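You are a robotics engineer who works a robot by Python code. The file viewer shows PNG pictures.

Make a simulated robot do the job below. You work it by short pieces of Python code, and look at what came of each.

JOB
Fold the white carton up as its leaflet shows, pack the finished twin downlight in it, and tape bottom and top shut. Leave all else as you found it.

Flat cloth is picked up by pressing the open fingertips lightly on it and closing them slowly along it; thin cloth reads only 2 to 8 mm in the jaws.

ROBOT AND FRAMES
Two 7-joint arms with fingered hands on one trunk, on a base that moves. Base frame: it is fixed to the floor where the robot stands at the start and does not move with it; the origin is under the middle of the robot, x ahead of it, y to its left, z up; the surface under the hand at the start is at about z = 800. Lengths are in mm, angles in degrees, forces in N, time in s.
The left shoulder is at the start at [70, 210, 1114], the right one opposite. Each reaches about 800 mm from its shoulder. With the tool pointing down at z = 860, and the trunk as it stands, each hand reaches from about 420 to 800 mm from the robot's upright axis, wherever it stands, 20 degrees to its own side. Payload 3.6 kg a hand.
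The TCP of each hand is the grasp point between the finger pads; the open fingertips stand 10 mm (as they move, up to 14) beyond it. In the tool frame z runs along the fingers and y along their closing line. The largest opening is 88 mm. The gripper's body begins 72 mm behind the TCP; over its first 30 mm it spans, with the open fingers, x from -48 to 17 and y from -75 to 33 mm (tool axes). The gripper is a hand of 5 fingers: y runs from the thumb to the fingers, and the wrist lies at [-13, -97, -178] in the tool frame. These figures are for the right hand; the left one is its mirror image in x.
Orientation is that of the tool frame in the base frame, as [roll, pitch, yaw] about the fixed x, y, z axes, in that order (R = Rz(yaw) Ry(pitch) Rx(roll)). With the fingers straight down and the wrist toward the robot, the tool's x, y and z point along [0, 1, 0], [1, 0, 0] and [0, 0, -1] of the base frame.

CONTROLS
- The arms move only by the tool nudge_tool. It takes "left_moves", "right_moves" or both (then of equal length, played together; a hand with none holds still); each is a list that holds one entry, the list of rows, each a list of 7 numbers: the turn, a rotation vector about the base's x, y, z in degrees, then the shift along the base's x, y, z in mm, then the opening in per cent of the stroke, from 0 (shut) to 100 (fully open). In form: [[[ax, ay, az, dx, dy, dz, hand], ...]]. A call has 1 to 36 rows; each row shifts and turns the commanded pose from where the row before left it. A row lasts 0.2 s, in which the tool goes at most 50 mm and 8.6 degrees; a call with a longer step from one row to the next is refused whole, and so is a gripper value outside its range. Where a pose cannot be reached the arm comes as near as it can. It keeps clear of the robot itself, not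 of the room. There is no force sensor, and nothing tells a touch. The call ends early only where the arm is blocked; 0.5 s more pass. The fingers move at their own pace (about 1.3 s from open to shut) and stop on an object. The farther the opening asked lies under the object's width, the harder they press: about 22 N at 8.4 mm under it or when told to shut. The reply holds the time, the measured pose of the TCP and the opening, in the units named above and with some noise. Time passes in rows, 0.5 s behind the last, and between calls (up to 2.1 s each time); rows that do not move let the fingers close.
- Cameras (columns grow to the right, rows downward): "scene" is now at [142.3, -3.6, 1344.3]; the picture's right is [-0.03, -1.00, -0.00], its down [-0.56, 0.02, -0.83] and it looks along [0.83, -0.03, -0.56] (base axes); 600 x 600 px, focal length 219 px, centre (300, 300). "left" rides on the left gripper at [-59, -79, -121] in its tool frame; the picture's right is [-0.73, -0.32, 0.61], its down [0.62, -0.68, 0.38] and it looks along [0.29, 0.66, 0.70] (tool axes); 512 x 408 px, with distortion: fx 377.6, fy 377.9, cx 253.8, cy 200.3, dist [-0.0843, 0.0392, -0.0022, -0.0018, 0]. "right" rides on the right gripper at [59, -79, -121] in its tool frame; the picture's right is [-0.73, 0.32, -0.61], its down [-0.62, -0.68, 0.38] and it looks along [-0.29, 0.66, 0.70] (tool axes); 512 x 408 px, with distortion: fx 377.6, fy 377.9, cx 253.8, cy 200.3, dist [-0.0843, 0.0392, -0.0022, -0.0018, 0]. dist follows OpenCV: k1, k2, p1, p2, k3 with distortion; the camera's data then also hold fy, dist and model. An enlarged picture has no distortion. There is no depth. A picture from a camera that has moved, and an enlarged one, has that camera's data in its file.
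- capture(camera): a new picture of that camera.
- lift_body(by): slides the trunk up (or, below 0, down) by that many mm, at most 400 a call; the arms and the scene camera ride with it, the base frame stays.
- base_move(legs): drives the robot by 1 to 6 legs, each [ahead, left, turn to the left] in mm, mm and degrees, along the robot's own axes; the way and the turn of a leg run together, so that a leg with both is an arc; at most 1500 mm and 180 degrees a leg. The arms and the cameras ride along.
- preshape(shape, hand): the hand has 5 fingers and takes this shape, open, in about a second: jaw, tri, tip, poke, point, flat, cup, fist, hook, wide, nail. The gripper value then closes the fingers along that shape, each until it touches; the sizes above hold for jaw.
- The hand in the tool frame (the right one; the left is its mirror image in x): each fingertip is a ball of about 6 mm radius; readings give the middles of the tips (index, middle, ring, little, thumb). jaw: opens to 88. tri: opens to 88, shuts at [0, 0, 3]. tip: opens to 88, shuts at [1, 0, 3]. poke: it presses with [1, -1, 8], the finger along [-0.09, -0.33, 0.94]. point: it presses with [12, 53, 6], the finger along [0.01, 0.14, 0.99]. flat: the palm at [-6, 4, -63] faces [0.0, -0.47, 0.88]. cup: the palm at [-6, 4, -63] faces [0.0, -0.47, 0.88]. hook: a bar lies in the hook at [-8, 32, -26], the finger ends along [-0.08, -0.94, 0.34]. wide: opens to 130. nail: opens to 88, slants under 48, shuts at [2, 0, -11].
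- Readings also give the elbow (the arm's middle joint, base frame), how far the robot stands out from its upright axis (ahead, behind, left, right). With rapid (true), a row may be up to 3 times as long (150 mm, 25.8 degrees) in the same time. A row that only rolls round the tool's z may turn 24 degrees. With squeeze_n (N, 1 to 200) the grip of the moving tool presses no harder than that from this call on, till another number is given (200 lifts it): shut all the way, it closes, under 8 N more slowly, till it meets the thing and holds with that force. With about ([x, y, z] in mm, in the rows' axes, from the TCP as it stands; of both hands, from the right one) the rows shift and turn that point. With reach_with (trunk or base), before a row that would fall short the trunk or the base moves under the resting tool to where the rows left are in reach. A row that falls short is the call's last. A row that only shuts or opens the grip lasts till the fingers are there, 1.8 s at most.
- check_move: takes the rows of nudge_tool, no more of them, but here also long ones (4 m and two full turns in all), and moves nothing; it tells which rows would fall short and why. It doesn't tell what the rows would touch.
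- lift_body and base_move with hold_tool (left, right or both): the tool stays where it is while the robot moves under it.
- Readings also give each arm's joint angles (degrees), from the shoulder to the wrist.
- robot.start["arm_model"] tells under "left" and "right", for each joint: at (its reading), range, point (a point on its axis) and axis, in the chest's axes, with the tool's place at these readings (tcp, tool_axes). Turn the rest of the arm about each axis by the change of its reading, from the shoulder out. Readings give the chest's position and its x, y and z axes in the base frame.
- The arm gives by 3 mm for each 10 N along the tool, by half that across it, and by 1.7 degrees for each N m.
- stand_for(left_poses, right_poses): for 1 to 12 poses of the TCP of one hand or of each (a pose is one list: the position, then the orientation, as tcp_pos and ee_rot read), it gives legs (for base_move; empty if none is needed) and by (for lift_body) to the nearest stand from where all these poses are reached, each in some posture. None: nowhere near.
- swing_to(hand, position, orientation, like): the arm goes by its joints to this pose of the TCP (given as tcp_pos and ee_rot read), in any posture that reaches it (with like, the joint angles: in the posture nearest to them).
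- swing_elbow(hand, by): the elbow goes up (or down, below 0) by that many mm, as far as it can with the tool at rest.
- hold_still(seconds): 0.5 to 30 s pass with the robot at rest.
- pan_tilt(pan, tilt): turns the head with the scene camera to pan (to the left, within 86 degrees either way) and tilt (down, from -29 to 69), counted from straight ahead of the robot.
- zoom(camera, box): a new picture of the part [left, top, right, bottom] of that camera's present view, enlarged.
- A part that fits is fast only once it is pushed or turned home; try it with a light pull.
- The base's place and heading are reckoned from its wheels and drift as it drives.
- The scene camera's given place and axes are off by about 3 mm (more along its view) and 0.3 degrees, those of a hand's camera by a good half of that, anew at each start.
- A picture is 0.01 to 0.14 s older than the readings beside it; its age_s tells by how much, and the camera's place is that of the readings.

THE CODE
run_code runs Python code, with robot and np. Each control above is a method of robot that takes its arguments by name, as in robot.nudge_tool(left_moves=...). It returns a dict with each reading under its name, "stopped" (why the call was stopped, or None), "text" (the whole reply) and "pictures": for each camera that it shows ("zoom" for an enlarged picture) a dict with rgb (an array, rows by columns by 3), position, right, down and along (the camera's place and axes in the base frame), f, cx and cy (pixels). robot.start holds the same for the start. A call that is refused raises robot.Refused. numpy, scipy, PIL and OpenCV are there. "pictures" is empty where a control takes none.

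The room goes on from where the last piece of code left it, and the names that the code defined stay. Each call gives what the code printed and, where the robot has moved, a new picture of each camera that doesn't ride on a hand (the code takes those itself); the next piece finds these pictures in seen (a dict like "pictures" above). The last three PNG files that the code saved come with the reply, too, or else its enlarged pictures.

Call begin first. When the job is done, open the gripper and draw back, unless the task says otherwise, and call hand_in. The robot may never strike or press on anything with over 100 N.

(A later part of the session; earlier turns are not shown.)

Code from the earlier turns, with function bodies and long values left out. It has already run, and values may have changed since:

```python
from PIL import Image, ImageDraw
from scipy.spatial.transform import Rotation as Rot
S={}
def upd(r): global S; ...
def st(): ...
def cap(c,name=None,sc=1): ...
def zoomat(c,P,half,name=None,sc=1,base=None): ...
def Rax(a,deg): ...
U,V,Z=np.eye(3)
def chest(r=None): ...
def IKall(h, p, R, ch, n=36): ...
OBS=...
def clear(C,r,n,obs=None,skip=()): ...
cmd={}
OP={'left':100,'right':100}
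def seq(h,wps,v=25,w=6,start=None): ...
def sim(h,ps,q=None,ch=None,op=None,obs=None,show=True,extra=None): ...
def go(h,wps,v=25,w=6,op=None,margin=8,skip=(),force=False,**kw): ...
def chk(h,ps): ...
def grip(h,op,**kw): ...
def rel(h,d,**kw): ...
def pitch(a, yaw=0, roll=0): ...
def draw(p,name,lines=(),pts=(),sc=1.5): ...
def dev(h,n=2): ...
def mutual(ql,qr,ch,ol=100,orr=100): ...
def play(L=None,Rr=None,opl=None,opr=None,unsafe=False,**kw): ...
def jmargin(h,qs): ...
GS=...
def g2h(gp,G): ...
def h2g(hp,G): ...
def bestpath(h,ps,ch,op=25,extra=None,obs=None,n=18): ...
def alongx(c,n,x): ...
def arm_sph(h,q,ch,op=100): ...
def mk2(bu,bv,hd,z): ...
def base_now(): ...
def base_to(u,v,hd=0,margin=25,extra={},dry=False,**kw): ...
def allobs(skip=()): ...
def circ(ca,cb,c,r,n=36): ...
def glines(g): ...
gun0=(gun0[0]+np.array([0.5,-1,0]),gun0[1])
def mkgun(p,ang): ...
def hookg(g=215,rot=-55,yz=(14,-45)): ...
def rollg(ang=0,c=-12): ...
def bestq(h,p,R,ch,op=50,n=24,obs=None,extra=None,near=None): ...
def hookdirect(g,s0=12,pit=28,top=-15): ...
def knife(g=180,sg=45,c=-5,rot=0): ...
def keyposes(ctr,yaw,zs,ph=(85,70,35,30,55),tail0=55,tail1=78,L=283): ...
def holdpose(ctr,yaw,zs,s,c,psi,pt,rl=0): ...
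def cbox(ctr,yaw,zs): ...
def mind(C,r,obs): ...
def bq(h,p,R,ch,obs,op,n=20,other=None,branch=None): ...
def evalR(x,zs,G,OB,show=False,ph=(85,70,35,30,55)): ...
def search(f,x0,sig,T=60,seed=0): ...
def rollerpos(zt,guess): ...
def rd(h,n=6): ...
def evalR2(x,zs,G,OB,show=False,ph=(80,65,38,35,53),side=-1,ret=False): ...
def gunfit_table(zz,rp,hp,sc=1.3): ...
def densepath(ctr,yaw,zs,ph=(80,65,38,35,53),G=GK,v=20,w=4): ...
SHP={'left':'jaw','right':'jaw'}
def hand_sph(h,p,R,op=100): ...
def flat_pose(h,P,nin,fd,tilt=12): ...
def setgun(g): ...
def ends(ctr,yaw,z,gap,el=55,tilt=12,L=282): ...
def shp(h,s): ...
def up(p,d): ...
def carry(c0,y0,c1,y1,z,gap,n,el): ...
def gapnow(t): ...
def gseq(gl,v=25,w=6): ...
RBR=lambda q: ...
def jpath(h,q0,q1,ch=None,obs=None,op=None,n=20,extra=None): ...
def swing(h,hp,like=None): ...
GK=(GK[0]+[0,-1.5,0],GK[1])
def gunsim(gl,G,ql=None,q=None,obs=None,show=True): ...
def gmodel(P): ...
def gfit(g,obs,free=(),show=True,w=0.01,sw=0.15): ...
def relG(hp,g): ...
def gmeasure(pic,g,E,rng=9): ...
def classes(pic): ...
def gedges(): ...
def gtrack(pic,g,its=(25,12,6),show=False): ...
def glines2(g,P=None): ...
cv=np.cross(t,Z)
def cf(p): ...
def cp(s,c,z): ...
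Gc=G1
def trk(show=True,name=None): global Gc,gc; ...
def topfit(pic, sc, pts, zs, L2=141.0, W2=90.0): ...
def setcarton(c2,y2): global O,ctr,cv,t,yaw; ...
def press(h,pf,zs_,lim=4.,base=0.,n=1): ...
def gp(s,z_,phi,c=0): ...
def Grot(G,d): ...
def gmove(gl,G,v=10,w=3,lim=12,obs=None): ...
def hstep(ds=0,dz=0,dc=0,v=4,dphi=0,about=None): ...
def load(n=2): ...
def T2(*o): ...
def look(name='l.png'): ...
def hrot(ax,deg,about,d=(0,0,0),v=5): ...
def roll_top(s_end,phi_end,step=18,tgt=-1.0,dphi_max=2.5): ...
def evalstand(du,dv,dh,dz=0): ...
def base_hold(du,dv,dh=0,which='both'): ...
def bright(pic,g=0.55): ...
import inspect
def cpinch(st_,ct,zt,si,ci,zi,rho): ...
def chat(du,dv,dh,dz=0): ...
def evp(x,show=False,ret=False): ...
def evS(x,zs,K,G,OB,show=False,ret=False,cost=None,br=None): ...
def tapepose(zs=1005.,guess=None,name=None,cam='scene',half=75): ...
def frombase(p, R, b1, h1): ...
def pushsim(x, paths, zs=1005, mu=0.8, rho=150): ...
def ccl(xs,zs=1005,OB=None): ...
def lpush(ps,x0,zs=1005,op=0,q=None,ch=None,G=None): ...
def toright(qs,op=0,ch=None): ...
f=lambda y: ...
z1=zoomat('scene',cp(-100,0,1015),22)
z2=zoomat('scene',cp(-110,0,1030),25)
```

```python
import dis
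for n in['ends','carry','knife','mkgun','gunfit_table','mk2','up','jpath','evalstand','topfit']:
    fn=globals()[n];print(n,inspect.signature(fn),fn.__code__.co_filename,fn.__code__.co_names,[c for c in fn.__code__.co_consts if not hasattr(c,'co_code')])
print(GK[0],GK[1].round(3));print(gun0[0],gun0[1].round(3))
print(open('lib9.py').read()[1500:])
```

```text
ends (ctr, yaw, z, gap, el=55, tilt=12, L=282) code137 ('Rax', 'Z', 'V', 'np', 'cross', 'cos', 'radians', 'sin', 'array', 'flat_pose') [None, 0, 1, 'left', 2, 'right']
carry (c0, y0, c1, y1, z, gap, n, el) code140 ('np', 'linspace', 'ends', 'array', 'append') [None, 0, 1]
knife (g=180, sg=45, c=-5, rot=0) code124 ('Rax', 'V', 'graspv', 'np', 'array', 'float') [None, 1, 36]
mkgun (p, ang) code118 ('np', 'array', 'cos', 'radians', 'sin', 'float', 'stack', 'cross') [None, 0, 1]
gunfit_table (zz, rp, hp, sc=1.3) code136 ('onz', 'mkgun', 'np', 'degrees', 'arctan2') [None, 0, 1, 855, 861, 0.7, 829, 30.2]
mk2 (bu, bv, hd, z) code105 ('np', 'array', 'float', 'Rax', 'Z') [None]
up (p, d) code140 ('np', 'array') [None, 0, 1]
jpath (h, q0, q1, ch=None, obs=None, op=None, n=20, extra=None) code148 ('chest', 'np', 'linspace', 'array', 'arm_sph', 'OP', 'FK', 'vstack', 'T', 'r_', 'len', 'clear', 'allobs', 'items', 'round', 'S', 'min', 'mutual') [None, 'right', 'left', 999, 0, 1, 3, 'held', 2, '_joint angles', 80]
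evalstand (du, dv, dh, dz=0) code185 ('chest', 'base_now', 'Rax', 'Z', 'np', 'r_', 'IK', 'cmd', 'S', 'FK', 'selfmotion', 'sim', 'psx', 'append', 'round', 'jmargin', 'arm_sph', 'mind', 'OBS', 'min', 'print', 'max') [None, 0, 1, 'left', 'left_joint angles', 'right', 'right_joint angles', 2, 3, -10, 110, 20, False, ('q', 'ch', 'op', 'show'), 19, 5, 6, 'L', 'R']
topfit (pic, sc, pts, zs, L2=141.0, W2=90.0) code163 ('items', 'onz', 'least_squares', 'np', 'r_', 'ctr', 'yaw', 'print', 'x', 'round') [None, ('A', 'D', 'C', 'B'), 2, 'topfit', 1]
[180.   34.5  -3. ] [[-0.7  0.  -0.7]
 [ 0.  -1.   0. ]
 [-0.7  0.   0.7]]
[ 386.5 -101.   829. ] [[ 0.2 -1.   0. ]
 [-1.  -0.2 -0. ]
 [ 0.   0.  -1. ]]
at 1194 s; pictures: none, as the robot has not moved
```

```python
rel('left',[0,0,20],v=6)
go('left',[(cmd['left'][0]+[10,20,70],None),(np.array([520,60,1160.]),pitch(25,-25,0))],v=25);st();trk()
ob=allobs();ch0=chest();b0,h0=base_now()
for P,ang in(((300,-190),-78),((305,-180),-90),((300,-170),-100)):
    gT=mkgun(P,ang);print(P,ang,'hub',(gT[0]+gT[1]@[103,60,0]).round(),'end',(gT[0]+gT[1]@[283,33,0]).round())
    gl=[gp(-150,1080,120,-80),(gT[0]+[20,0,200],gT[1]),(gT[0]+[0,0,30],gT[1]),gT]
    ps=seq('right',[g2h(g,Gc) for g in gl],20,5)
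    r=gunsim([h2g(p,Gc) for p in ps],Gc,obs={k:v for k,v in ob.items() if k!='table'});print('  ',chk('right',ps)[:220].split('\n')[0])
    print('  ',[(q.round().tolist(),m) for q,m,e in IKall('right',*ps[-1],ch0,12)][:3])
```

```text
left T [ 520.3   60.2 1158.4] y [0.82, -0.38, 0.42] z [0.38, -0.18, -0.91] open 0.3 jaw q [94, 96, -116, 123, 16, -25, 71] elb [ 175.7  332.6 1377.3]
right T [ 427.4 -358.7 1200.8] y [0.23, 0.85, 0.48] z [0.83, 0.09, -0.56] open 10.0 jaw q [41, 48, -54, 115, 66, -18, -49] elb [   8.5 -607.9 1230.4]
base T [ -63.7 -137.3] -19.5 chest z 1389.4 t 1198.5
turn [-5.7 -6.8  3.4] pinch [-6.8  4.5  2. ] | roller [ -92.    -0.1 1060. ] phi 122.5 axis t,z [-0.7 -2.1] | [32, 8, 0, 10, 14, 0.25] 10.0 [12, 12, 10, 9, -17]
Traceback (most recent call last):
  File "code241", line 5, in <module>
    gT=mkgun(P,ang);print(P,ang,'hub',(gT[0]+gT[1]@[103,60,0]).round(),'end',(gT[0]+gT[1]@[283,33,0]).round())
                                       ~~~~~^~~~~~~~~~~~~~~~~
ValueError: operands could not be broadcast together with shapes (2,) (3,)
at 1199 s; pictures: scene
```

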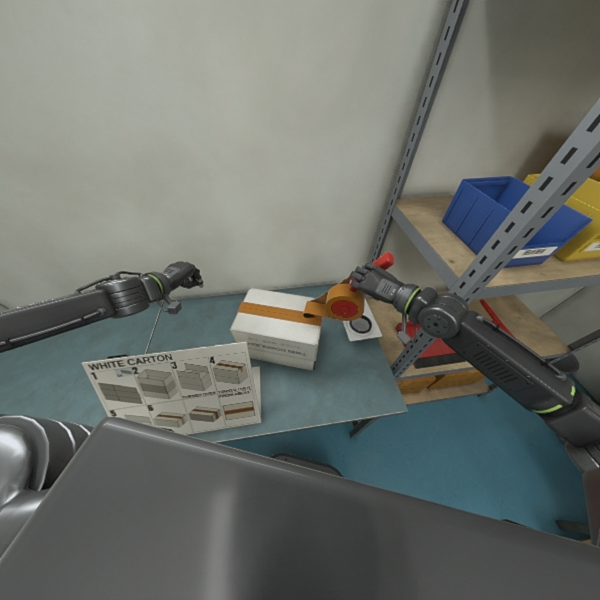

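```python
for P,ang in(((300,-190,829),-78),((305,-180,829),-90),((300,-170,829),-100)):
    gT=mkgun(P,ang);print(P,ang,'hub',(gT[0]+gT[1]@[103,60,0]).round(),'end',(gT[0]+gT[1]@[283,33,0]).round())
    gl=[gp(-150,1080,120,-80),(gT[0]+[20,0,200],gT[1]),(gT[0]+[0,0,30],gT[1]),gT]
    ps=seq('right',[g2h(g,Gc) for g in gl],20,5)
    r=gunsim([h2g(p,Gc) for p in ps],Gc,obs={k:v for k,v in ob.items() if k!='table'});print('  ',chk('right',ps)[:220].split('\n')[0])
    print('  ',[(q.round().tolist(),m) for q,m,e in IKall('right',*ps[-1],ch0,12)][:3])
```

```text
(300, -190, 829) -78 hub [ 263. -303.  829.] end [ 327. -474.  829.]
right 35 rows; unreachable [] 0 | clear {'shelf': (32, 'wrist', 23), 'cAD': (36, 'held', 9), 'cADb': (35, 'held', 9), 'cADt': (60, 'held', 29), 'cDC': (42, 'held', 9), 'cDCb': (41, 'held', 9), 'cDCt': (63, 'held', 28), 'cBCb': (51, 'held', 0)} | q [20, 25, -44, 53, 111, -47, -55]
 jm (10, 4) to left (287, 'gun', 'cam', 23)
   every row is in reach
   [([12.0, 6.0, 2.0, 53.0, -113.0, 69.0, 125.0], np.float64(12.467080674002375)), ([12.0, 6.0, 2.0, 53.0, 67.0, -69.0, -55.0], np.float64(12.46156634578685)), ([16.0, -7.0, 29.0, 53.0, -137.0, 80.0, 117.0], np.float64(1.2511377732492406))]
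(305, -180, 829) -90 hub [ 245. -283.  829.] end [ 272. -463.  829.]
right 36 rows; unreachable [] 0 | clear {'cAD': (40, 'held', 10), 'cADb': (40, 'held', 9), 'cADt': (69, 'held', 29), 'cDC': (47, 'held', 9), 'cDCb': (45, 'held', 9), 'cBCb': (51, 'held', 0)} | q [5, 29, -36, 71, 102, -34, -43]
 jm (10, 4) to left (278, 'gun', 'cam', 21)
   every row is in reach
   [([-2.0, 5.0, 3.0, 71.0, -112.0, 60.0, 134.0], np.float64(21.171552137906588)), ([-2.0, 5.0, 3.0, 71.0, 68.0, -60.0, -46.0], np.float64(21.16603771822784)), ([2.0, -12.0, 29.0, 71.0, -133.0, 75.0, 124.0], np.float64(6.095346908071633))]
(300, -170, 829) -100 hub [ 223. -261.  829.] end [ 218. -443.  829.]
right 37 rows; unreachable [] 0 | clear {'cAD': (45, 'held', 9), 'cADb': (45, 'held', 9), 'cDC': (52, 'held', 8), 'cDCb': (50, 'held', 9), 'cBCb': (51, 'held', 0)} | q [-6, 32, -37, 83, 97, -18, -33]
 jm (9, 4) to left (269, 'gun', 'cam', 21)
   every row is in reach
   [([-15.0, 3.0, 3.0, 83.0, -112.0, 50.0, 139.0], np.float64(25.987301480422047)), ([-15.0, 3.0, 3.0, 83.0, 68.0, -50.0, -41.0], np.float64(25.987301480422047)), ([-10.0, -16.0, 27.0, 83.0, -128.0, 68.0, 127.0], np.float64(7.314944654485572))]
at 1199 s; pictures: scene
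```

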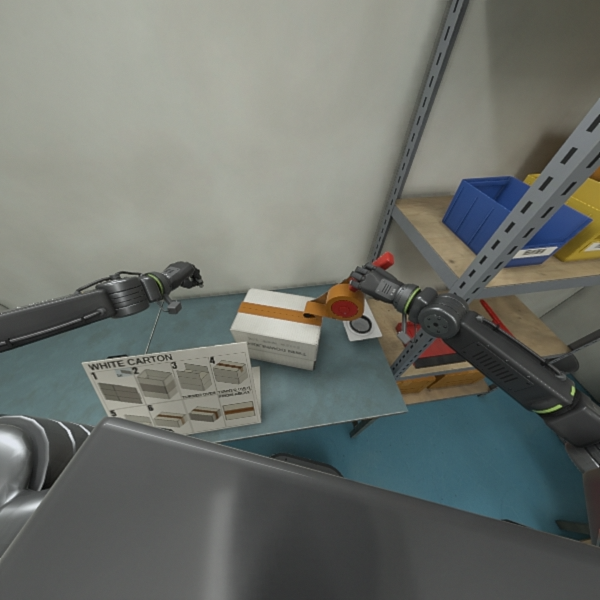

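```python
gT=mkgun((312,-178,829),-87);obn={k:v for k,v in ob.items() if k!='table'}
from scipy.spatial.transform import Slerp
def mixR(A,B,f): return Slerp([0,1],Rot.from_matrix([A,B]))(f).as_matrix()
g1=gp(-150,1075,122,-110);g2=(np.array([295,-215,930.]),mixR(g1[1],gT[1],0.35));g3=(np.array([305,-190,880.]),mixR(g1[1],gT[1],0.8))
gmove([g1,(np.array([300,-240,1040.]),mixR(g1[1],gT[1],0.15)),g2],Gc,v=15,w=3,obs=ob);trk()
gmove([g3],Gc,v=10,w=3,obs=ob);trk();print((gc[0]+GS[:,:3]@gc[1].T)[:,2].round())
zoomat('scene',gc[0]+gc[1]@[120,40,0],70,'a.png',1.4)
```

```text
off right [ 1.6  1.4 -2.3] [-0.2  0.   0.3]
 q [9, 59, -51, 120, 56, -5, -28] to left (302, 'gun', 'i', 0) {}
turn [-6.5 -1.7  3.6] pinch [-3.7  6.  -1.4] | roller [-129.7 -163.4  922.8] phi 133.9 axis t,z [-10.5 -26.3] | [32, 8, 0, 11, 15, 0.22] 10.0 [12, 12, 10, 9, -17]
 off right [ 1.6 -0.3 -2.4] [-0.  -0.3  0.3]
 q [58, 44, -120, 85, 57, 24, 35] to left (388, 'gun', 'cam', 0) {}
turn [-6.   2.2  4.5] pinch [-1.9  6.3 -1.6] | roller [-101.5 -166.2  868.3] phi 162.6 axis t,z [ -7.4 -53.2] | [33, 8, 0, 11, 15, 0.23] 10.4 [11, 11, 10, 8, -18]
[855. 881. 889. 882. 874. 871. 874. 881. 888. 892. 907. 914. 921. 927. 935. 872. 882. 856. 865.]
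at 1208 s; pictures: scene, a.png
```

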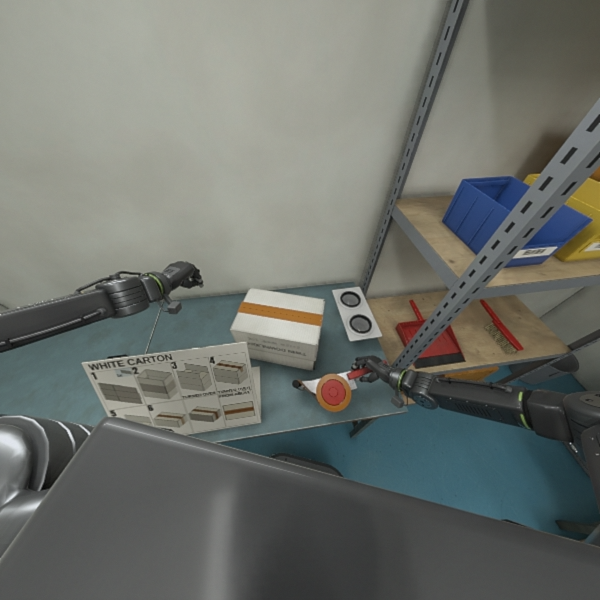

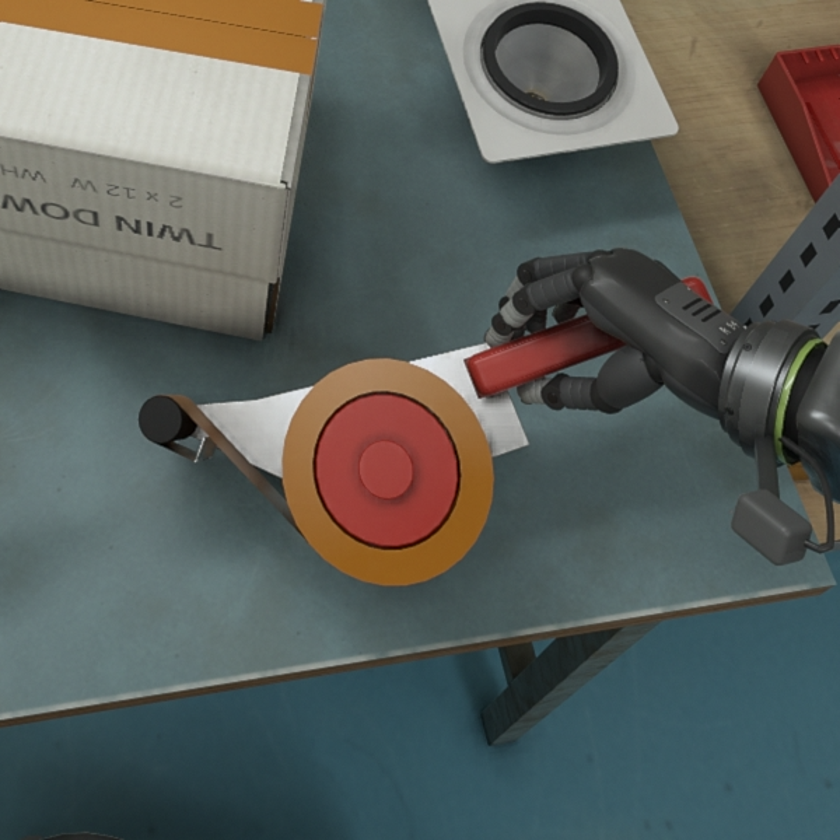

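```python
gmove([(gT[0]+[0,0,16],gT[1])],Gc,v=8,w=3,obs=obn);trk();print((gc[0]+np.array([[0,0,29.5],[175,72,29.5],[175,17,29.5],[103,113,24]])@gc[1].T)[:,2].round(1))
gmove([(gT[0]+[0,0,4],gT[1])],Gc,v=4,w=2,obs=obn);trk();print((gc[0]+np.array([[0,0,29.5],[175,72,29.5],[175,17,29.5],[103,113,24]])@gc[1].T)[:,2].round(1),dev('right'))
```

```text
q [51, 30, -125, 59, 45, 38, 74] to left (408, 'gun', 'cam', 0) {}
turn [-5.6  2.7  5.2] pinch [-1.5  7.5 -1.1] | roller [ -85.6 -170.2  841.5] phi 179.5 axis t,z [ -0.3 -57.3] | [33, 8, 0, 11, 16, 0.18] 10.4 [12, 11, 10, 8, -18]
[812.  813.  813.2 817.7]
 q [49, 28, -123, 54, 40, 40, 78] to left (418, 'gun', 'th', 0) {}
turn [-6.3  2.7  5.4] pinch [-2.5  7.5 -1.5] | roller [ -83.9 -169.9  832. ] phi -180.0 axis t,z [ -0.2 -57.3] | [33, 8, 0, 11, 16, 0.2] 10.1 [12, 11, 10, 8, -17]
[802.5 803.1 802.6 809.1] (array([ 1.9,  0.3, -1.3]), array([ 0.1, -0. , -0.3]))
at 1213 s; pictures: scene
```

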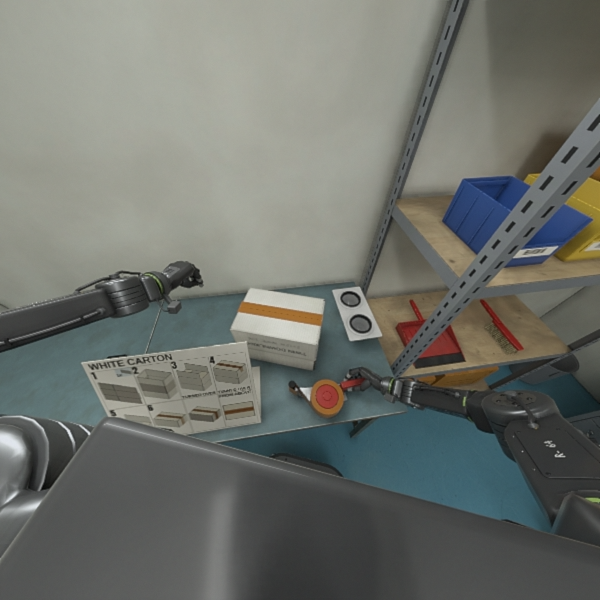

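```python
play(None,seq('right',[(cmd['right'][0]-3.5*Z,None)],2));trk()
grip('right',25);grip('right',52);trk()
play(None,seq('right',[(cmd['right'][0]+[0,0,20],None)],5));play(None,seq('right',[(cmd['right'][0]+[-15,0,70],None)],15));HOLD=False;st()
zg=zoomat('scene',gT[0]+gT[1]@[120,40,0],70);draw(zg,'a.png',glines2(gT),sc=1.3)
```

```text
off right [ 2.5 -0.5 -0.4] [ 0.2 -0.2 -0.1]
turn [-7.3  2.3  6.1] pinch [-1.4  7.8 -2.6] | roller [ -85.5 -166.9  831.2] phi -179.5 axis t,z [ -0.1 -57.3] | [33, 8, 0, 11, 16, 0.21] 10.0 [12, 11, 9, 7, -17]
 off right [ 2.6  0.5 -1.8] [-0.2 -0.2 -0. ]
 off right [ 2.8  0.7 -1.7] [-0.3 -0.1 -0.2]
turn [-6.9  1.4  6.2] pinch [-2.1  6.8 -3.7] | roller [ -83.3 -166.5  832.9] phi -178.9 axis t,z [  0.5 -57.3] | [33, 8, 0, 11, 12, 0.23] 45.4 [28, 29, 29, 31, -30]
 off right [ 1.9  2.1 -3.4] [ 0.2 -0.1 -0.1]
left T [ 520.1   61.  1161.3] y [0.82, -0.38, 0.42] z [0.38, -0.18, -0.91] open 0.3 jaw q [94, 96, -116, 123, 16, -25, 71] elb [ 174.6  332.6 1379.9]
right T [ 280.3 -358.4  920.5] y [0.99, 0.14, 0.1] z [-0.04, 0.76, -0.65] open 45.4 jaw q [59, 45, -121, 84, 40, 26, 73] elb [  47.7 -607.3 1256.3]
base T [ -63.7 -137.3] -19.5 chest z 1389.4 t 1218.6
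at 1219 s; pictures: scene, a.png
```

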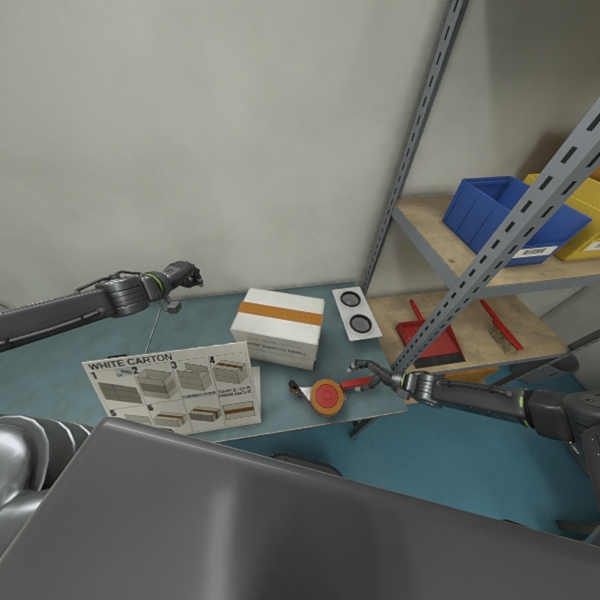

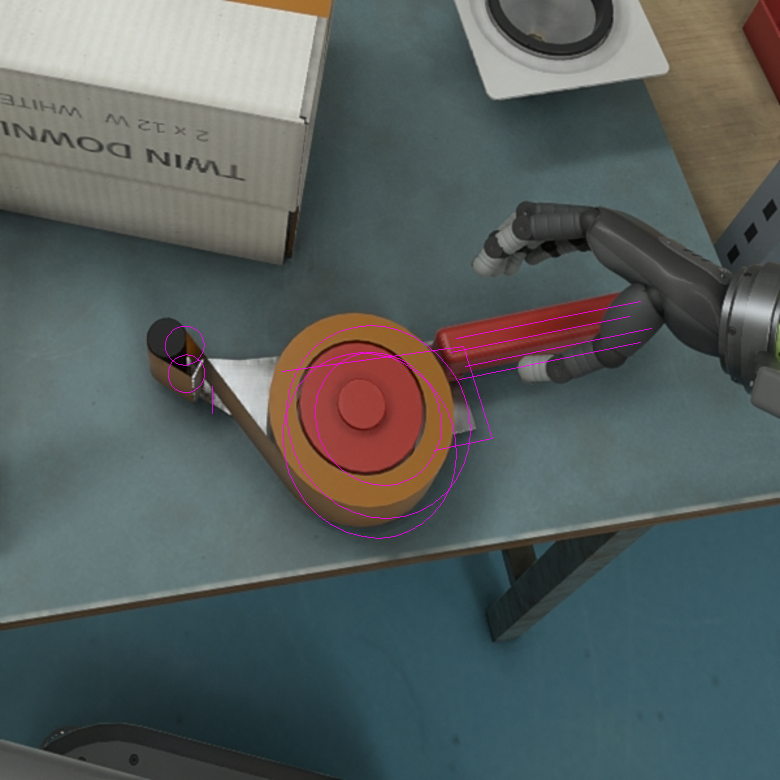

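```python
gN=gunfit_table(zg,(167,338),(362,403));print(gN[0],np.degrees(np.arctan2(gN[1][1,0],gN[1][0,0])));setgun(gN)
e=ends((540,-170),0,950,0,60);print(type(e),e[0][0] if not isinstance(e,dict) else e.keys())
SHP['left']=SHP['right']='flat'
def both(P,ch,obs,n=10):
    bl=bq('left',*P[0],ch,obs,100,n=n);br=bq('right',*P[1],ch,obs,100,n=n,other=None if bl[2] is None else (bl[3],bl[4]))
    hs=min(mind(*hand_sph(h,*p,100)[:2],OBS) for h,p in zip(('left','right'),P))
    return round(bl[0]),bl[1],round(br[0]),br[1],round(hs[0]),hs[1]
for bu,zc in((0,1390),):
  ch=mk2(bu,-150,0,zc)
  for L_ in(284,181):
    for el in(50,75):
      print(L_,el)
      for yw in(-70,-45,-20,20,45,70):
        e=ends((550,-170),yw,955,0,el,12,L_);P=[e['left'],e['right']] if isinstance(e,dict) else e
        print('   ',yw,both(P,ch,OBS))
SHP['left']=SHP['right']='jaw'
```

```text
[ 317.8 -168.6  829. ] -86.63068302560035
<class 'tuple'> [ 507.2  -62.9 1024.8]
284 50
    -70 (-99, 'none', -99, 'none', 17, 'wall')
    -45 (-99, 'none', 20, 'j5', 126, 'dl')
    -20 (45, 'leaflet', 72, 'j4', 79, 'leaflet')
    20 (46, 'leaflet', 30, 'shelf', -20, 'leaflet')
    45 (32, 'j5', -99, 'none', 9, 'leaflet')
    70 (-99, 'none', -99, 'none', 17, 'wall')
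284 75
    -70 (-99, 'none', 20, 'j6', -12, 'wall')
    -45 (-99, 'none', 38, 'j7', 69, 'wall')
    -20 (75, 'j6', 35, 'j6', 97, 'dl')
    20 (62, 'j5', 12, 'j3', 39, 'leaflet')
    45 (60, 'j6', -99, 'none', -4, 'leaflet')
    70 (15, 'j6', -99, 'none', -12, 'wall')
181 50
    -70 (-99, 'none', -99, 'none', 28, 'leaflet')
    -45 (32, 'j6', 20, 'j5', 110, 'leaflet')
    -20 (65, 'leaflet', 82, 'j4', 64, 'leaflet')
    20 (32, 'leaflet', 50, 'j6', -13, 'leaflet')
    45 (21, 'body', 25, 'j6', 47, 'leaflet')
    70 (-99, 'none', -99, 'none', 65, 'wall')
181 75
    -70 (-99, 'none', 25, 'j3', 36, 'wall')
    -45 (-99, 'none', 35, 'j7', 105, 'wall')
    -20 (90, 'j6', 35, 'j6', 139, 'dl')
    20 (68, 'j5', 17, 'shelf', 56, 'leaflet')
    45 (62, 'j6', -99, 'none', 34, 'leaflet')
    70 (35, 'j6', -99, 'none', 36, 'wall')
at 1219 s; pictures: none, as the robot has not moved
```

```python
src='''
def touch(h,R,x,face,lat,zt,zs,gap=0.,op=0):
    # face: 'c+','c-','s+','s-' of carton pose x; TCP at lateral lat along the wall; returns pose with hand just touching
    tt=Rax(Z,x[2])@V;cc_=np.cross(tt,Z);sg=1 if face[1]=='+' else -1
    n,e,half=(sg*cc_,tt,90.5) if face[0]=='c' else (sg*tt,cc_,142.)
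    R2=Rax(Z,x[2])[:2,:2];C0,r,nm=hand_sph(h,np.zeros(3),R,op);base=np.array([x[0],x[1],zt])+lat*e
    def g(d):
        C=C0+base+d*n;L=(C[:,:2]-x[:2])@R2;dh=np.linalg.norm(L-np.clip(L,[-90.5,-142],[90.5,142]),axis=1);dz=np.clip(C[:,2]-zs,0,None);G_=np.hypot(dh,dz)-r;i=G_.argmin();return G_[i],i,dh[i],dz[i],L[i]
    lo,hi=half-40,half+160
    for k in range(22):
        m=(lo+hi)/2
        if g(m)[0]<0: lo=m
        else: hi=m
    _,i,dh,dz,L=g(hi)
    return (base+(hi+gap)*n,R),(nm[i],round(np.degrees(np.arctan2(dz,dh))),L.round().astype(int).tolist())
def stroke(x0,x1,faces,lats,RL,RR_,zt,zs,n):
    L=[];Rr=[];info=[]
    for f in np.linspace(0,1,n+1):
        x=np.array(x0,float)+(np.array(x1)-x0)*f
        a,ia=touch('left',RL(f),x,faces[0],lats[0],zt,zs);b,ib=touch('right',RR_(f),x,faces[1],lats[1],zt,zs);L.append(a);Rr.append(b);info.append((ia,ib))
    return L,Rr,info
def evboth(L,Rr,ch,obs=None,op=(0,0),n=8):
    out=[]
    for h,ps,o in(('left',L,op[0]),('right',Rr,op[1])):
        r=bestpath(h,ps,ch,op=o,obs=obs or OBS,n=n);out.append(r[0] if r else None)
        print('  ',h,'none' if not r else (round(r[0][0]),r[0][1:4],np.round(r[0][4][0]).astype(int).tolist(),np.round(r[0][4][-1]).astype(int).tolist()))
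    if all(out): print('   mutual',min(mutual(a,b,ch,*op) for a,b in zip(out[0][4],out[1][4])))
    return out
'''
open('lib13.py','a').write(src);exec(src)
xa=np.array([503.2,-155.1,-19.7]);xb=np.array([545,-180,88.]);xc=np.array([520,-165,150.])
L1,R1,i1=stroke(xa,xb,('c+','c-'),(105,-105),lambda f:pitch(10,-25,0),lambda f:pitch(10,15+15*f,0),978,1005,18)
print(i1[::3]);print([p[0].round().tolist() for p in L1[::6]],[p[0].round().tolist() for p in R1[::6]])
L2,R2,i2=stroke(xb,xc,('s-','s+'),(55,-55),lambda f:pitch(10,-25,0),lambda f:pitch(10,15,0),978,1005,12)
print(i2[::3]);print([p[0].round().tolist() for p in L2[::6]],[p[0].round().tolist() for p in R2[::6]])
for b in((40,-130,0),(0,-130,0),(20,-90,-8)):
    ch=mk2(*b,1390);print(b);evboth(L1,R1,ch);evboth(L2,R2,ch)
```

```text
[(('thIP', 0, [99, 106]), ('pip2', 27, [-99, -105])), (('thIP', 0, [99, 110]), ('pip2', 27, [-99, -110])), (('thIP', 0, [99, 113]), ('pip2', 27, [-99, -116])), (('thIP', 0, [99, 115]), ('pip1', 24, [-100, -106])), (('i', 0, [98, 99]), ('pip1', 24, [-100, -110])), (('i', 0, [98, 100]), ('pip1', 24, [-100, -114])), (('pip1', 24, [100, 92]), ('pip1', 24, [-100, -117]))]
[[642.0, -93.0, 978.0], [591.0, -33.0, 978.0], [510.0, -27.0, 978.0], [444.0, -69.0, 978.0]] [[354.0, -213.0, 978.0], [433.0, -297.0, 978.0], [544.0, -326.0, 978.0], [646.0, -293.0, 978.0]]
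[(('thIP', 0, [60, -150]), ('pip2', 27, [-61, 151])), (('thIP', 0, [62, -150]), ('pip2', 27, [-67, 151])), (('thIP', 0, [65, -150]), ('pip1', 24, [-57, 151])), (('thIP', 0, [66, -150]), ('pip1', 24, [-61, 151])), (('i', 0, [49, -149]), ('pip1', 24, [-64, 151]))]
[[708.0, -131.0, 978.0], [643.0, -48.0, 978.0], [549.0, -5.0, 978.0]] [[372.0, -229.0, 978.0], [414.0, -301.0, 978.0], [486.0, -334.0, 978.0]]
(40, -130, 0)
   left (-13, ((12, 2), 'leaflet', (-13, 'flange', 18)), [21, -11, -6, 76, 7, -54, -21], [-17, -9, -11, 120, 5, -60, -23])
   right (24, ((12, 4), 'dl', (91, 'r', 12)), [-36, -3, -17, 132, -8, -51, -6], [24, 14, -14, 77, 37, -53, -25])
   mutual (106, 'elbow', 'cam')
   left (30, ((31, 2), 'leaflet', (30, 'cam', 12)), [60, 8, -85, 47, 41, -28, 35], [44, 46, -79, 103, 16, -40, 55])
   right (26, ((13, 4), 'dl', (87, 'r', 12)), [-33, -2, -13, 131, -3, -53, -8], [-11, 12, -1, 116, 20, -58, -10])
   mutual (188, 'cam', 'k1')
(0, -130, 0)
   left (-13, ((11, 2), 'leaflet', (-13, 'flange', 18)), [30, -12, -3, 62, 8, -49, -23], [-9, -11, -8, 113, 6, -61, -24])
   right (32, ((16, 4), 'dl', (91, 'r', 12)), [-28, -4, -15, 128, -6, -55, -7], [32, 10, -12, 63, 38, -51, -32])
   mutual (110, 'fa0', 'cam')
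   left none
   right (34, ((17, 4), 'dl', (87, 'r', 12)), [-25, -4, -12, 126, -1, -56, -9], [-3, 10, 0, 109, 20, -59, -13])
(20, -90, -8)
   left (-13, ((21, 6), 'leaflet', (-13, 'flange', 18)), [32, 16, -41, 76, 16, -48, 22], [1, 28, -40, 119, -3, -60, 35])
   right (32, ((16, 4), 'dl', (91, 'r', 12)), [-28, -3, -13, 128, 3, -56, -17], [35, 5, -11, 58, 39, -53, -41])
   mutual (155, 'cam', 'k1')
   left (30, ((34, 4), 'leaflet', (30, 'cam', 12)), [61, 12, -86, 46, 39, -28, 43], [45, 49, -80, 104, 11, -43, 65])
   right (36, ((18, 4), 'dl', (87, 'r', 12)), [-24, -3, -11, 126, 7, -58, -19], [0, 7, -1, 106, 24, -61, -22])
   mutual (188, 'cam', 'k1')
at 1219 s; pictures: none, as the robot has not moved
```

```python
xb=np.array([558,-195,84.]);xc=np.array([525,-165,150.])
RL1=lambda f:pitch(10-8*f,-25+20*f,0);RR1=lambda f:pitch(28-13*f,10+20*f,0)
L1,R1,i1=stroke(xa,xb,('c+','c-'),(105,-100),RL1,RR1,978,1005,18)
print(i1[::3]);print([p[0].round().tolist() for p in L1[::6]],[p[0].round().tolist() for p in R1[::6]],ccl([xa+(xb-xa)*f for f in np.linspace(0,1,30)]))
L2,R2,i2=stroke(xb,xc,('s-','s+'),(55,-50),lambda f:pitch(12,-25+10*f,0),lambda f:pitch(28,10+10*f,0),978,1005,12)
print(i2[::3]);print([p[0].round().tolist() for p in L2[::6]],[p[0].round().tolist() for p in R2[::6]],ccl([xb+(xc-xb)*f for f in np.linspace(0,1,30)]))
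for b in((10,-110,-8),(0,-110,-15)):
    ch=mk2(*b,1390);print(b);evboth(L1,R1,ch);evboth(L2,R2,ch)
```

```text
[(('thIP', 0, [99, 106]), ('l', 0, [-98, -132])), (('thIP', 0, [99, 109]), ('r', 0, [-98, -121])), (('thIP', 0, [99, 111]), ('pip2', 52, [-97, -112])), (('thIP', 0, [99, 113]), ('pip1', 40, [-98, -100])), (('thIP', 0, [99, 114]), ('pip1', 37, [-98, -102])), (('thIP', 0, [99, 115]), ('pip1', 34, [-99, -105])), (('i', 0, [98, 100]), ('pip1', 31, [-99, -109]))]
[[642.0, -93.0, 978.0], [599.0, -39.0, 978.0], [527.0, -35.0, 978.0], [464.0, -82.0, 978.0]] [[362.0, -211.0, 978.0], [444.0, -292.0, 978.0], [545.0, -329.0, 978.0], [646.0, -313.0, 978.0]] (11, 'leafback')
[(('thIP', 0, [59, -150]), ('r', 0, [-71, 149])), (('thIP', 0, [62, -150]), ('m', 0, [-59, 149])), (('thIP', 0, [64, -150]), ('i', 0, [-46, 149])), (('thIP', 0, [66, -150]), ('i', 0, [-48, 149])), (('thIP', 0, [67, -150]), ('i', 0, [-50, 149]))]
[[725.0, -157.0, 978.0], [658.0, -59.0, 978.0], [554.0, -5.0, 978.0]] [[394.0, -228.0, 978.0], [426.0, -295.0, 978.0], [490.0, -325.0, 978.0]] (38, 'roller')
(10, -110, -8)
   left (7, ((9, 3), 'leaflet', (7, 'flange', 18)), [85, 20, -137, 75, 14, -25, 112], [85, 24, -133, 113, 22, -68, 125])
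   right (38, ((19, 2), 'dl', (90, 'r', 13)), [-34, -4, -16, 121, 2, -25, -16], [37, 12, -26, 55, 54, -42, -39])
   mutual (165, 'cam', 'pp1')
   left (30, ((15, 4), 'leaflet', (30, 'wrist', 12)), [63, 3, -85, 27, 52, -20, 26], [42, 49, -77, 103, 5, -49, 74])
   right (50, ((25, 4), 'dl', (92, 'r', 12)), [-10, 29, -42, 118, -33, -39, 53], [15, 46, -50, 102, -5, -19, 51])
   mutual (185, 'cam', 'pip2')
(0, -110, -15)
   left (6, ((3, 6), 'leaflet', (8, 'flange', 18)), [59, 39, -90, 80, 22, -35, 66], [46, 45, -88, 116, 10, -78, 93])
   right (32, ((16, 2), 'dl', (90, 'r', 13)), [-29, -7, -19, 117, 7, -29, -24], [47, -1, -21, 35, 55, -40, -54])
   mutual (165, 'cam', 'pp1')
   left (30, ((30, 4), 'leaflet', (30, 'wrist', 12)), [63, 17, -89, 42, 42, -23, 45], [40, 57, -78, 106, 2, -48, 82])
   right (62, ((31, 4), 'dl', (92, 'r', 12)), [-3, 24, -46, 113, -26, -37, 44], [25, 38, -58, 95, 6, -18, 40])
   mutual (185, 'cam', 'pip2')
at 1219 s; pictures: none, as the robot has not moved
```

```python
Rlook=pitch(25,45,0)
go('right',[(np.array([290,-380,1000.]),None),(np.array([340,-390,1010.]),Rlook)],v=20,op=0);st()
p=cap('right');zoomat('right',cp(-142,0,960),130,'a.png',1.6,base=p)
go('right',[(np.array([310,-330,1080.]),pitch(20,10,0))],v=20)
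base_to(5,-110,-10);upd(robot.pan_tilt(pan=3,tilt=50))
```

```text
off right [ 0.8  1.7 -2.1] [-0.1  0.2  0.3]
left T [ 520.3   60.9 1161.2] y [0.82, -0.38, 0.42] z [0.38, -0.18, -0.91] open 0.3 jaw q [94, 96, -116, 124, 16, -25, 71] elb [ 177.2  332.2 1375.8]
right T [ 340.8 -388.3 1007.9] y [0.64, 0.64, 0.42] z [0.29, 0.3, -0.91] open 0.2 jaw q [69, 53, -112, 100, 19, 10, 44] elb [  33.  -630.9 1304.6]
base T [ -63.7 -137.3] -19.5 chest z 1389.3 t 1222.1
 off right [ 1.3  2.3 -1.7] [ 0.1 -0.1  0.2]
base clear {('right', 'cAD'): (69, 'th'), ('right', 'cADb'): (67, 'th')}
left T [ 550.1  180.7 1160. ] y [0.87, -0.24, 0.42] z [0.4, -0.12, -0.91] open 0.3 jaw q [94, 96, -116, 123, 16, -25, 71] elb [ 165.6  393.5 1376.3]
right T [ 407.5 -236.7 1079.2] y [0.88, 0.32, 0.34] z [0.32, 0.12, -0.94] open 0.2 jaw q [36, 49, -73, 133, 1, -57, 60] elb [ 130.2 -562.5 1217.1]
base T [   6.7 -105. ] -10.5 chest z 1389.1 t 1227.5
at 1229 s; pictures: scene, a.png
```

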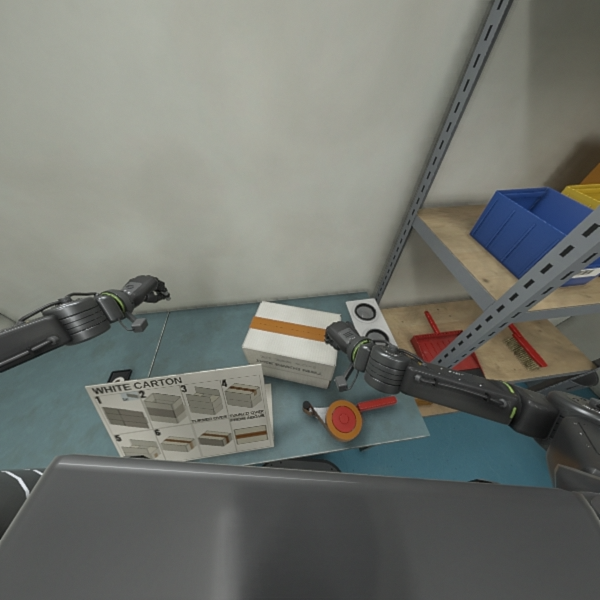

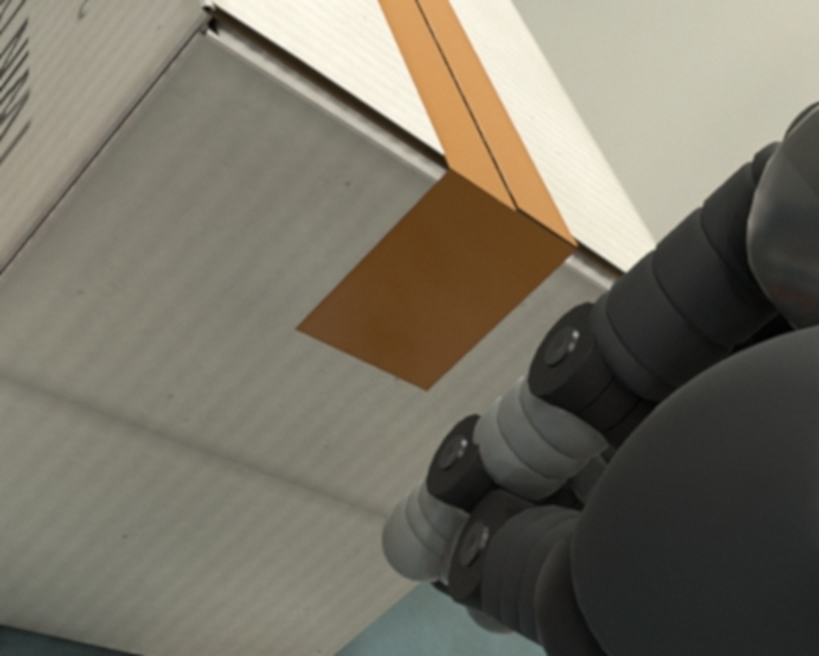

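```python
src='''
def stroke(x0,x1,faces,lats,RL,RR_,zt,zs,n,pw=1.,gap=0.):
    L=[];Rr=[];info=[];xs=[];x0=np.array(x0,float);d=np.array(x1)-x0
    for f in np.linspace(0,1,n+1):
        g=1-(1-f)**pw;x=x0+d*[g,g,f];xs.append(x)
        a,ia=touch('left',RL(f),x,faces[0],lats[0],zt,zs,gap);b,ib=touch('right',RR_(f),x,faces[1],lats[1],zt,zs,gap);L.append(a);Rr.append(b);info.append((ia,ib))
    return L,Rr,info,xs
def simboth(L,Rr,obs=None,op=(None,None),show=True):
    a=sim('left',L,obs=obs,op=op[0],show=show);b=sim('right',Rr,obs=obs,op=op[1],show=show);ch=chest();n=max(len(L),len(Rr));g=lambda q,i:q[min(i,len(q)-1)]
    print('  jm',jmargin('left',a[0]),jmargin('right',b[0]),'mutual',min(mutual(g(a[0],i),g(b[0],i),ch,OP['left'],OP['right']) for i in range(n)))
'''
open('lib13.py','a').write(src);exec(src)
xb=np.array([560,-195,82.])
RL1=lambda f:pitch(10-13*f,-25+30*f,0);RR1=lambda f:pitch(15,10+20*f,0)
L1,R1,i1,xs=stroke(xa,xb,('c+','c-'),(105,-100),RL1,RR1,979,1005,40,pw=2.2);print(ccl(xs),i1[::8])
La,Ra_,_,_=stroke(xa,xb,('c+','c-'),(105,-100),RL1,RR1,979,1005,1,gap=10)
AL=seq('left',[(La[0][0]+[0,0,100],La[0][1]),La[0]],20,4);AR=seq('right',[(Ra_[0][0]+[0,0,80],Ra_[0][1]),Ra_[0]],20,4)
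n=max(len(AL),len(AR));AL=AL+[AL[-1]]*(n-len(AL));AR=AR+[AR[-1]]*(n-len(AR))
simboth(AL+L1,AR+R1);simboth(AL,AR,obs=allobs())
print(chk('left',AL+L1)[:150]);print(chk('right',AR+R1)[:150])
```

```text
(29, 'leafback') [(('thIP', 0, [99, 106]), ('l', 0, [-98, -131])), (('thIP', 0, [99, 109]), ('pip2', 44, [-98, -108])), (('thIP', 0, [99, 111]), ('pip2', 44, [-98, -113])), (('thIP', 0, [99, 112]), ('pip1', 38, [-98, -102])), (('thIP', 0, [99, 113]), ('pip1', 38, [-98, -105])), (('i', 0, [98, 99]), ('pip1', 38, [-98, -108]))]
left 62 rows; unreachable [] 0 | clear {'leaflet': (23, 'flange', 61)} | q [70, 33, -111, 110, 27, -77, 112]
right 62 rows; unreachable [] 0 | clear {'shelf': (8, 'fa0', 53)} | q [80, 16, -136, 52, 53, 10, 56]
  jm (4, 6) (2, 6) mutual (154, 'cam', 'cam')
left 21 rows; unreachable [] 0 | clear {'cADb': (62, 'flange', 20), 'cBC': (8, 'thMCP', 20), 'cBCb': (7, 'thMCP', 20), 'cAB': (27, 'thMCP', 20), 'cABb': (12, 'thMCP', 20)} | q [75, 28, -115, 74, 23, -29, 85]
right 21 rows; unreachable [] 0 | clear {'cAD': (11, 'l', 7), 'cADb': (12, 'pip2', 7), 'cDC': (17, 'l', 7), 'cDCb': (16, 'l', 7)} | q [22, 40, -80, 125, -20, -66, 71]
  jm (22, 4) (2, 6) mutual (167, 'cam', 'k1')
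every row is in reach
left fingertips at the last pose, as now bent (base frame): [[474.0, -5.0, 979.0], [475.0, 9.0, 978.0], [473.0, 24.0, 980.0], [4
every row is in reach
right fingertips at the last pose, as now bent (base frame): [[687.0, -196.0, 975.0], [698.0, -206.0, 975.0], [707.0, -216.0, 97
at 1231 s; pictures: scene
```

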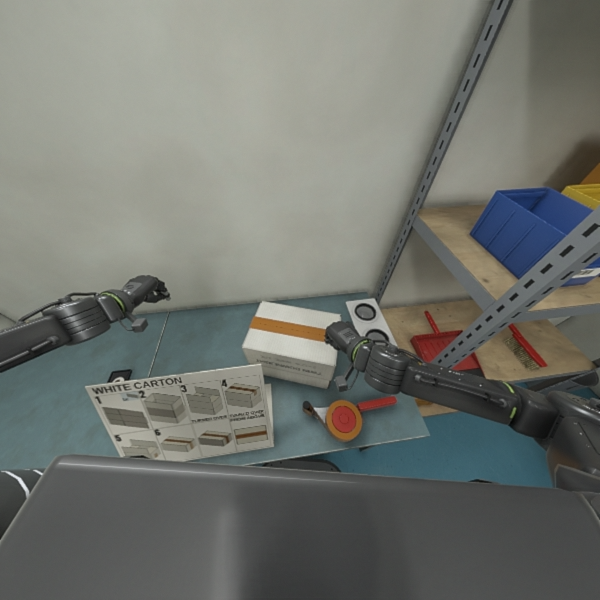

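```python
src='''
def armclear(h,obs=None):
    C,r,n=arm_sph(h,S[h+'_joint angles'],chest(),OP[h]);return {k:v for k,v in clear(C,r,n,obs).items() if v[0]<80}
def elbow(h,by):
    upd(robot.swing_elbow(hand=h,by=by));print(h,'q',np.round(S[h+'_joint angles']).astype(int).tolist(),armclear(h))
'''
open('lib13.py','a').write(src);exec(src)
play(AL,AR);st();elbow('right',-50)
x1=tapepose();
simboth(L1,R1)
play(seq('left',L1[:1],3)+L1[1:14],seq('right',R1[:1],3)+R1[1:14]) if len(seq('left',L1[:1],3))==len(seq('right',R1[:1],3)) else (play(seq('left',L1[:1],3),seq('right',R1[:1],3)),play(L1[1:14],R1[1:14]))
print(xs[13]);x1=tapepose(guess=xs[13],name='a.png');st();print(armclear('right'),armclear('left'))
```

```text
off left [-2.  -0.5  1.5] [ 0.3 -0.1 -0.3]
left T [649.9 -97.3 980.5] y [0.89, -0.42, 0.17] z [0.16, -0.07, -0.98] open 0.3 jaw q [74, 29, -113, 75, 22, -30, 83] elb [ 396.6  166.6 1299.5]
right T [ 351.7 -207.7  977.8] y [0.95, 0.17, 0.26] z [0.26, 0.04, -0.97] open 0.2 jaw q [22, 40, -80, 125, -21, -66, 72] elb [ 103.1 -512.4 1156.3]
base T [   6.7 -105. ] -10.5 chest z 1390.5 t 1238.4
right q [-5, 29, -51, 125, -20, -58, 44] {}
tape pose [ 503.5 -152.7  -19.5] fill 0.93 s [-141.2  141.2] c [-22.8  22.8]
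left 41 rows; unreachable [] 0 | clear {'leaflet': (23, 'flange', 40)} | q [68, 34, -109, 111, 26, -78, 111]
right 41 rows; unreachable [] 0 | clear {'shelf': (36, 'fa1', 32)} | q [54, 22, -70, 52, 84, -24, -29]
  jm (3, 6) (20, 4) mutual (154, 'cam', 'cam')
 off left [-2.1 -1.5 -0.5] [-0.1 -0.2 -0.2]
[ 536.1 -178.2   13.4]
tape pose [ 535.4 -176.9   16.6] fill 0.93 s [-141.2  141.2] c [-22.8  22.8]
left T [614.7 -52.7 978.5] y [0.96, -0.27, 0.1] z [0.1, -0.03, -0.99] open 0.3 jaw q [75, 37, -113, 88, 23, -42, 89] elb [ 387.1  205.3 1310.3]
right T [ 450.5 -303.4  978.1] y [0.93, 0.28, 0.26] z [0.25, 0.07, -0.97] open 0.2 jaw q [14, 41, -47, 112, 11, -42, 34] elb [  77.  -520.3 1157.7]
base T [   6.7 -105. ] -10.5 chest z 1386.9 t 1245.9
{} {}
at 1246 s; pictures: scene, a.png
```

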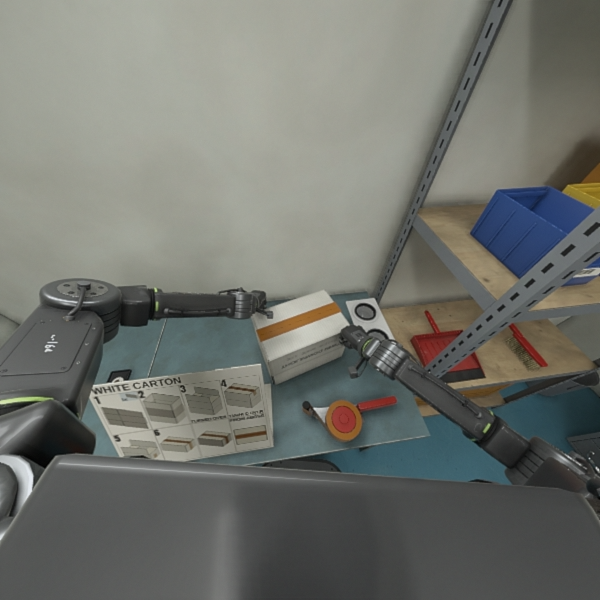

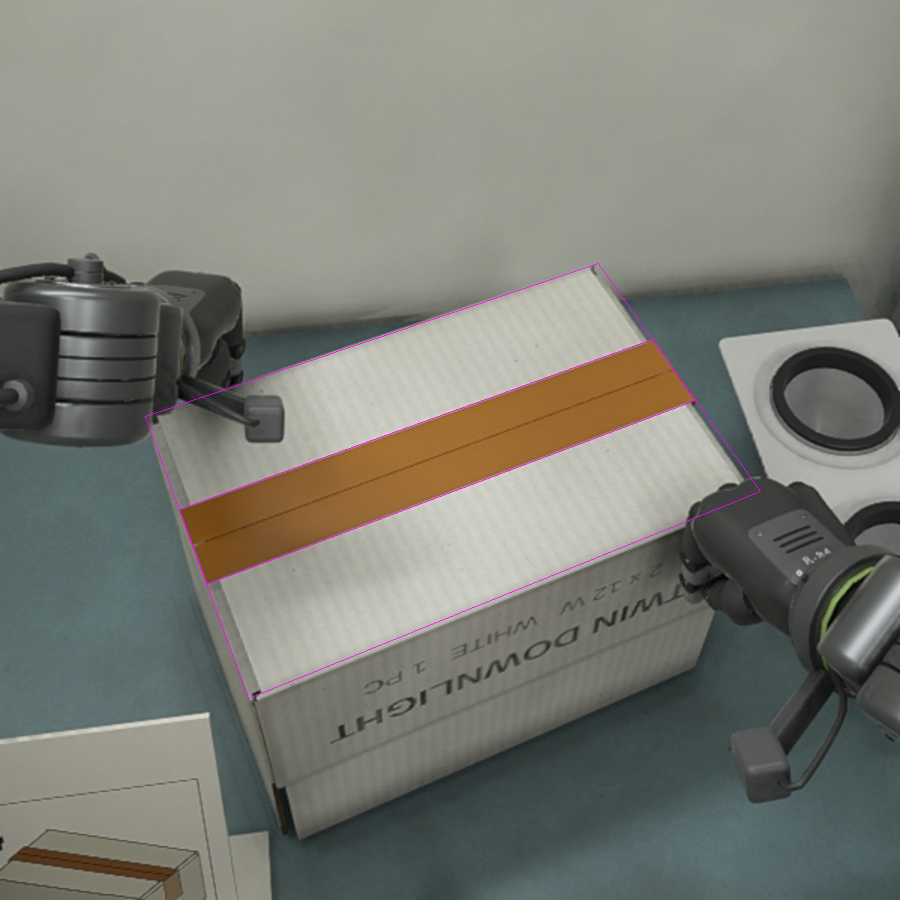

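```python
play(L1[14:27],R1[14:27]);print(xs[26]);x1=tapepose(guess=xs[26]);print(armclear('right'),armclear('left'))
assert np.abs(x1-xs[26]).max()<15
simboth(L1[27:],R1[27:])
play(L1[27:34],R1[27:34]);print(armclear('right'),armclear('left'))
play(L1[34:],R1[34:]);x1=tapepose(guess=xs[-1],name='a.png');st();print(armclear('right'),armclear('left'))
```

```text
off right [ 1.4 -1.6 -2. ] [ 0.1 -0.1  0.1]
[ 554.4 -191.    46.4]
tape pose [ 547.3 -186.5   48. ] fill 0.93 s [-140.9  140.9] c [-22.7  22.7]
{'shelf': (54, 'fa2')} {'leaflet': (59, 'wrist')}
left 14 rows; unreachable [] 0 | clear {'leaflet': (23, 'flange', 13)} | q [68, 34, -110, 110, 26, -78, 111]
right 14 rows; unreachable [] 0 | clear {'shelf': (38, 'fa1', 5)} | q [53, 21, -69, 51, 85, -24, -32]
  jm (3, 6) (39, 4) mutual (154, 'cam', 'cam')
{'shelf': (40, 'fa1')} {'leaflet': (45, 'wrist')}
tape pose [ 547.3 -196.6   83.4] fill 0.91 s [-140.8  140.8] c [-22.5  22.6]
left T [469.2 -81.8 978.2] y [1.0, 0.08, -0.05] z [-0.05, -0.01, -1.0] open 0.3 jaw q [69, 34, -111, 111, 25, -78, 112] elb [ 384.7  188.3 1288.1]
right T [ 644.9 -316.1  977. ] y [0.84, 0.48, 0.26] z [0.22, 0.13, -0.97] open 0.2 jaw q [52, 22, -68, 52, 84, -24, -31] elb [ 258.9 -453.5 1223.3]
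base T [   6.7 -105. ] -10.5 chest z 1394.1 t 1258.6
{'shelf': (58, 'fa0')} {'leaflet': (21, 'flange')}
at 1259 s; pictures: scene, a.png
```

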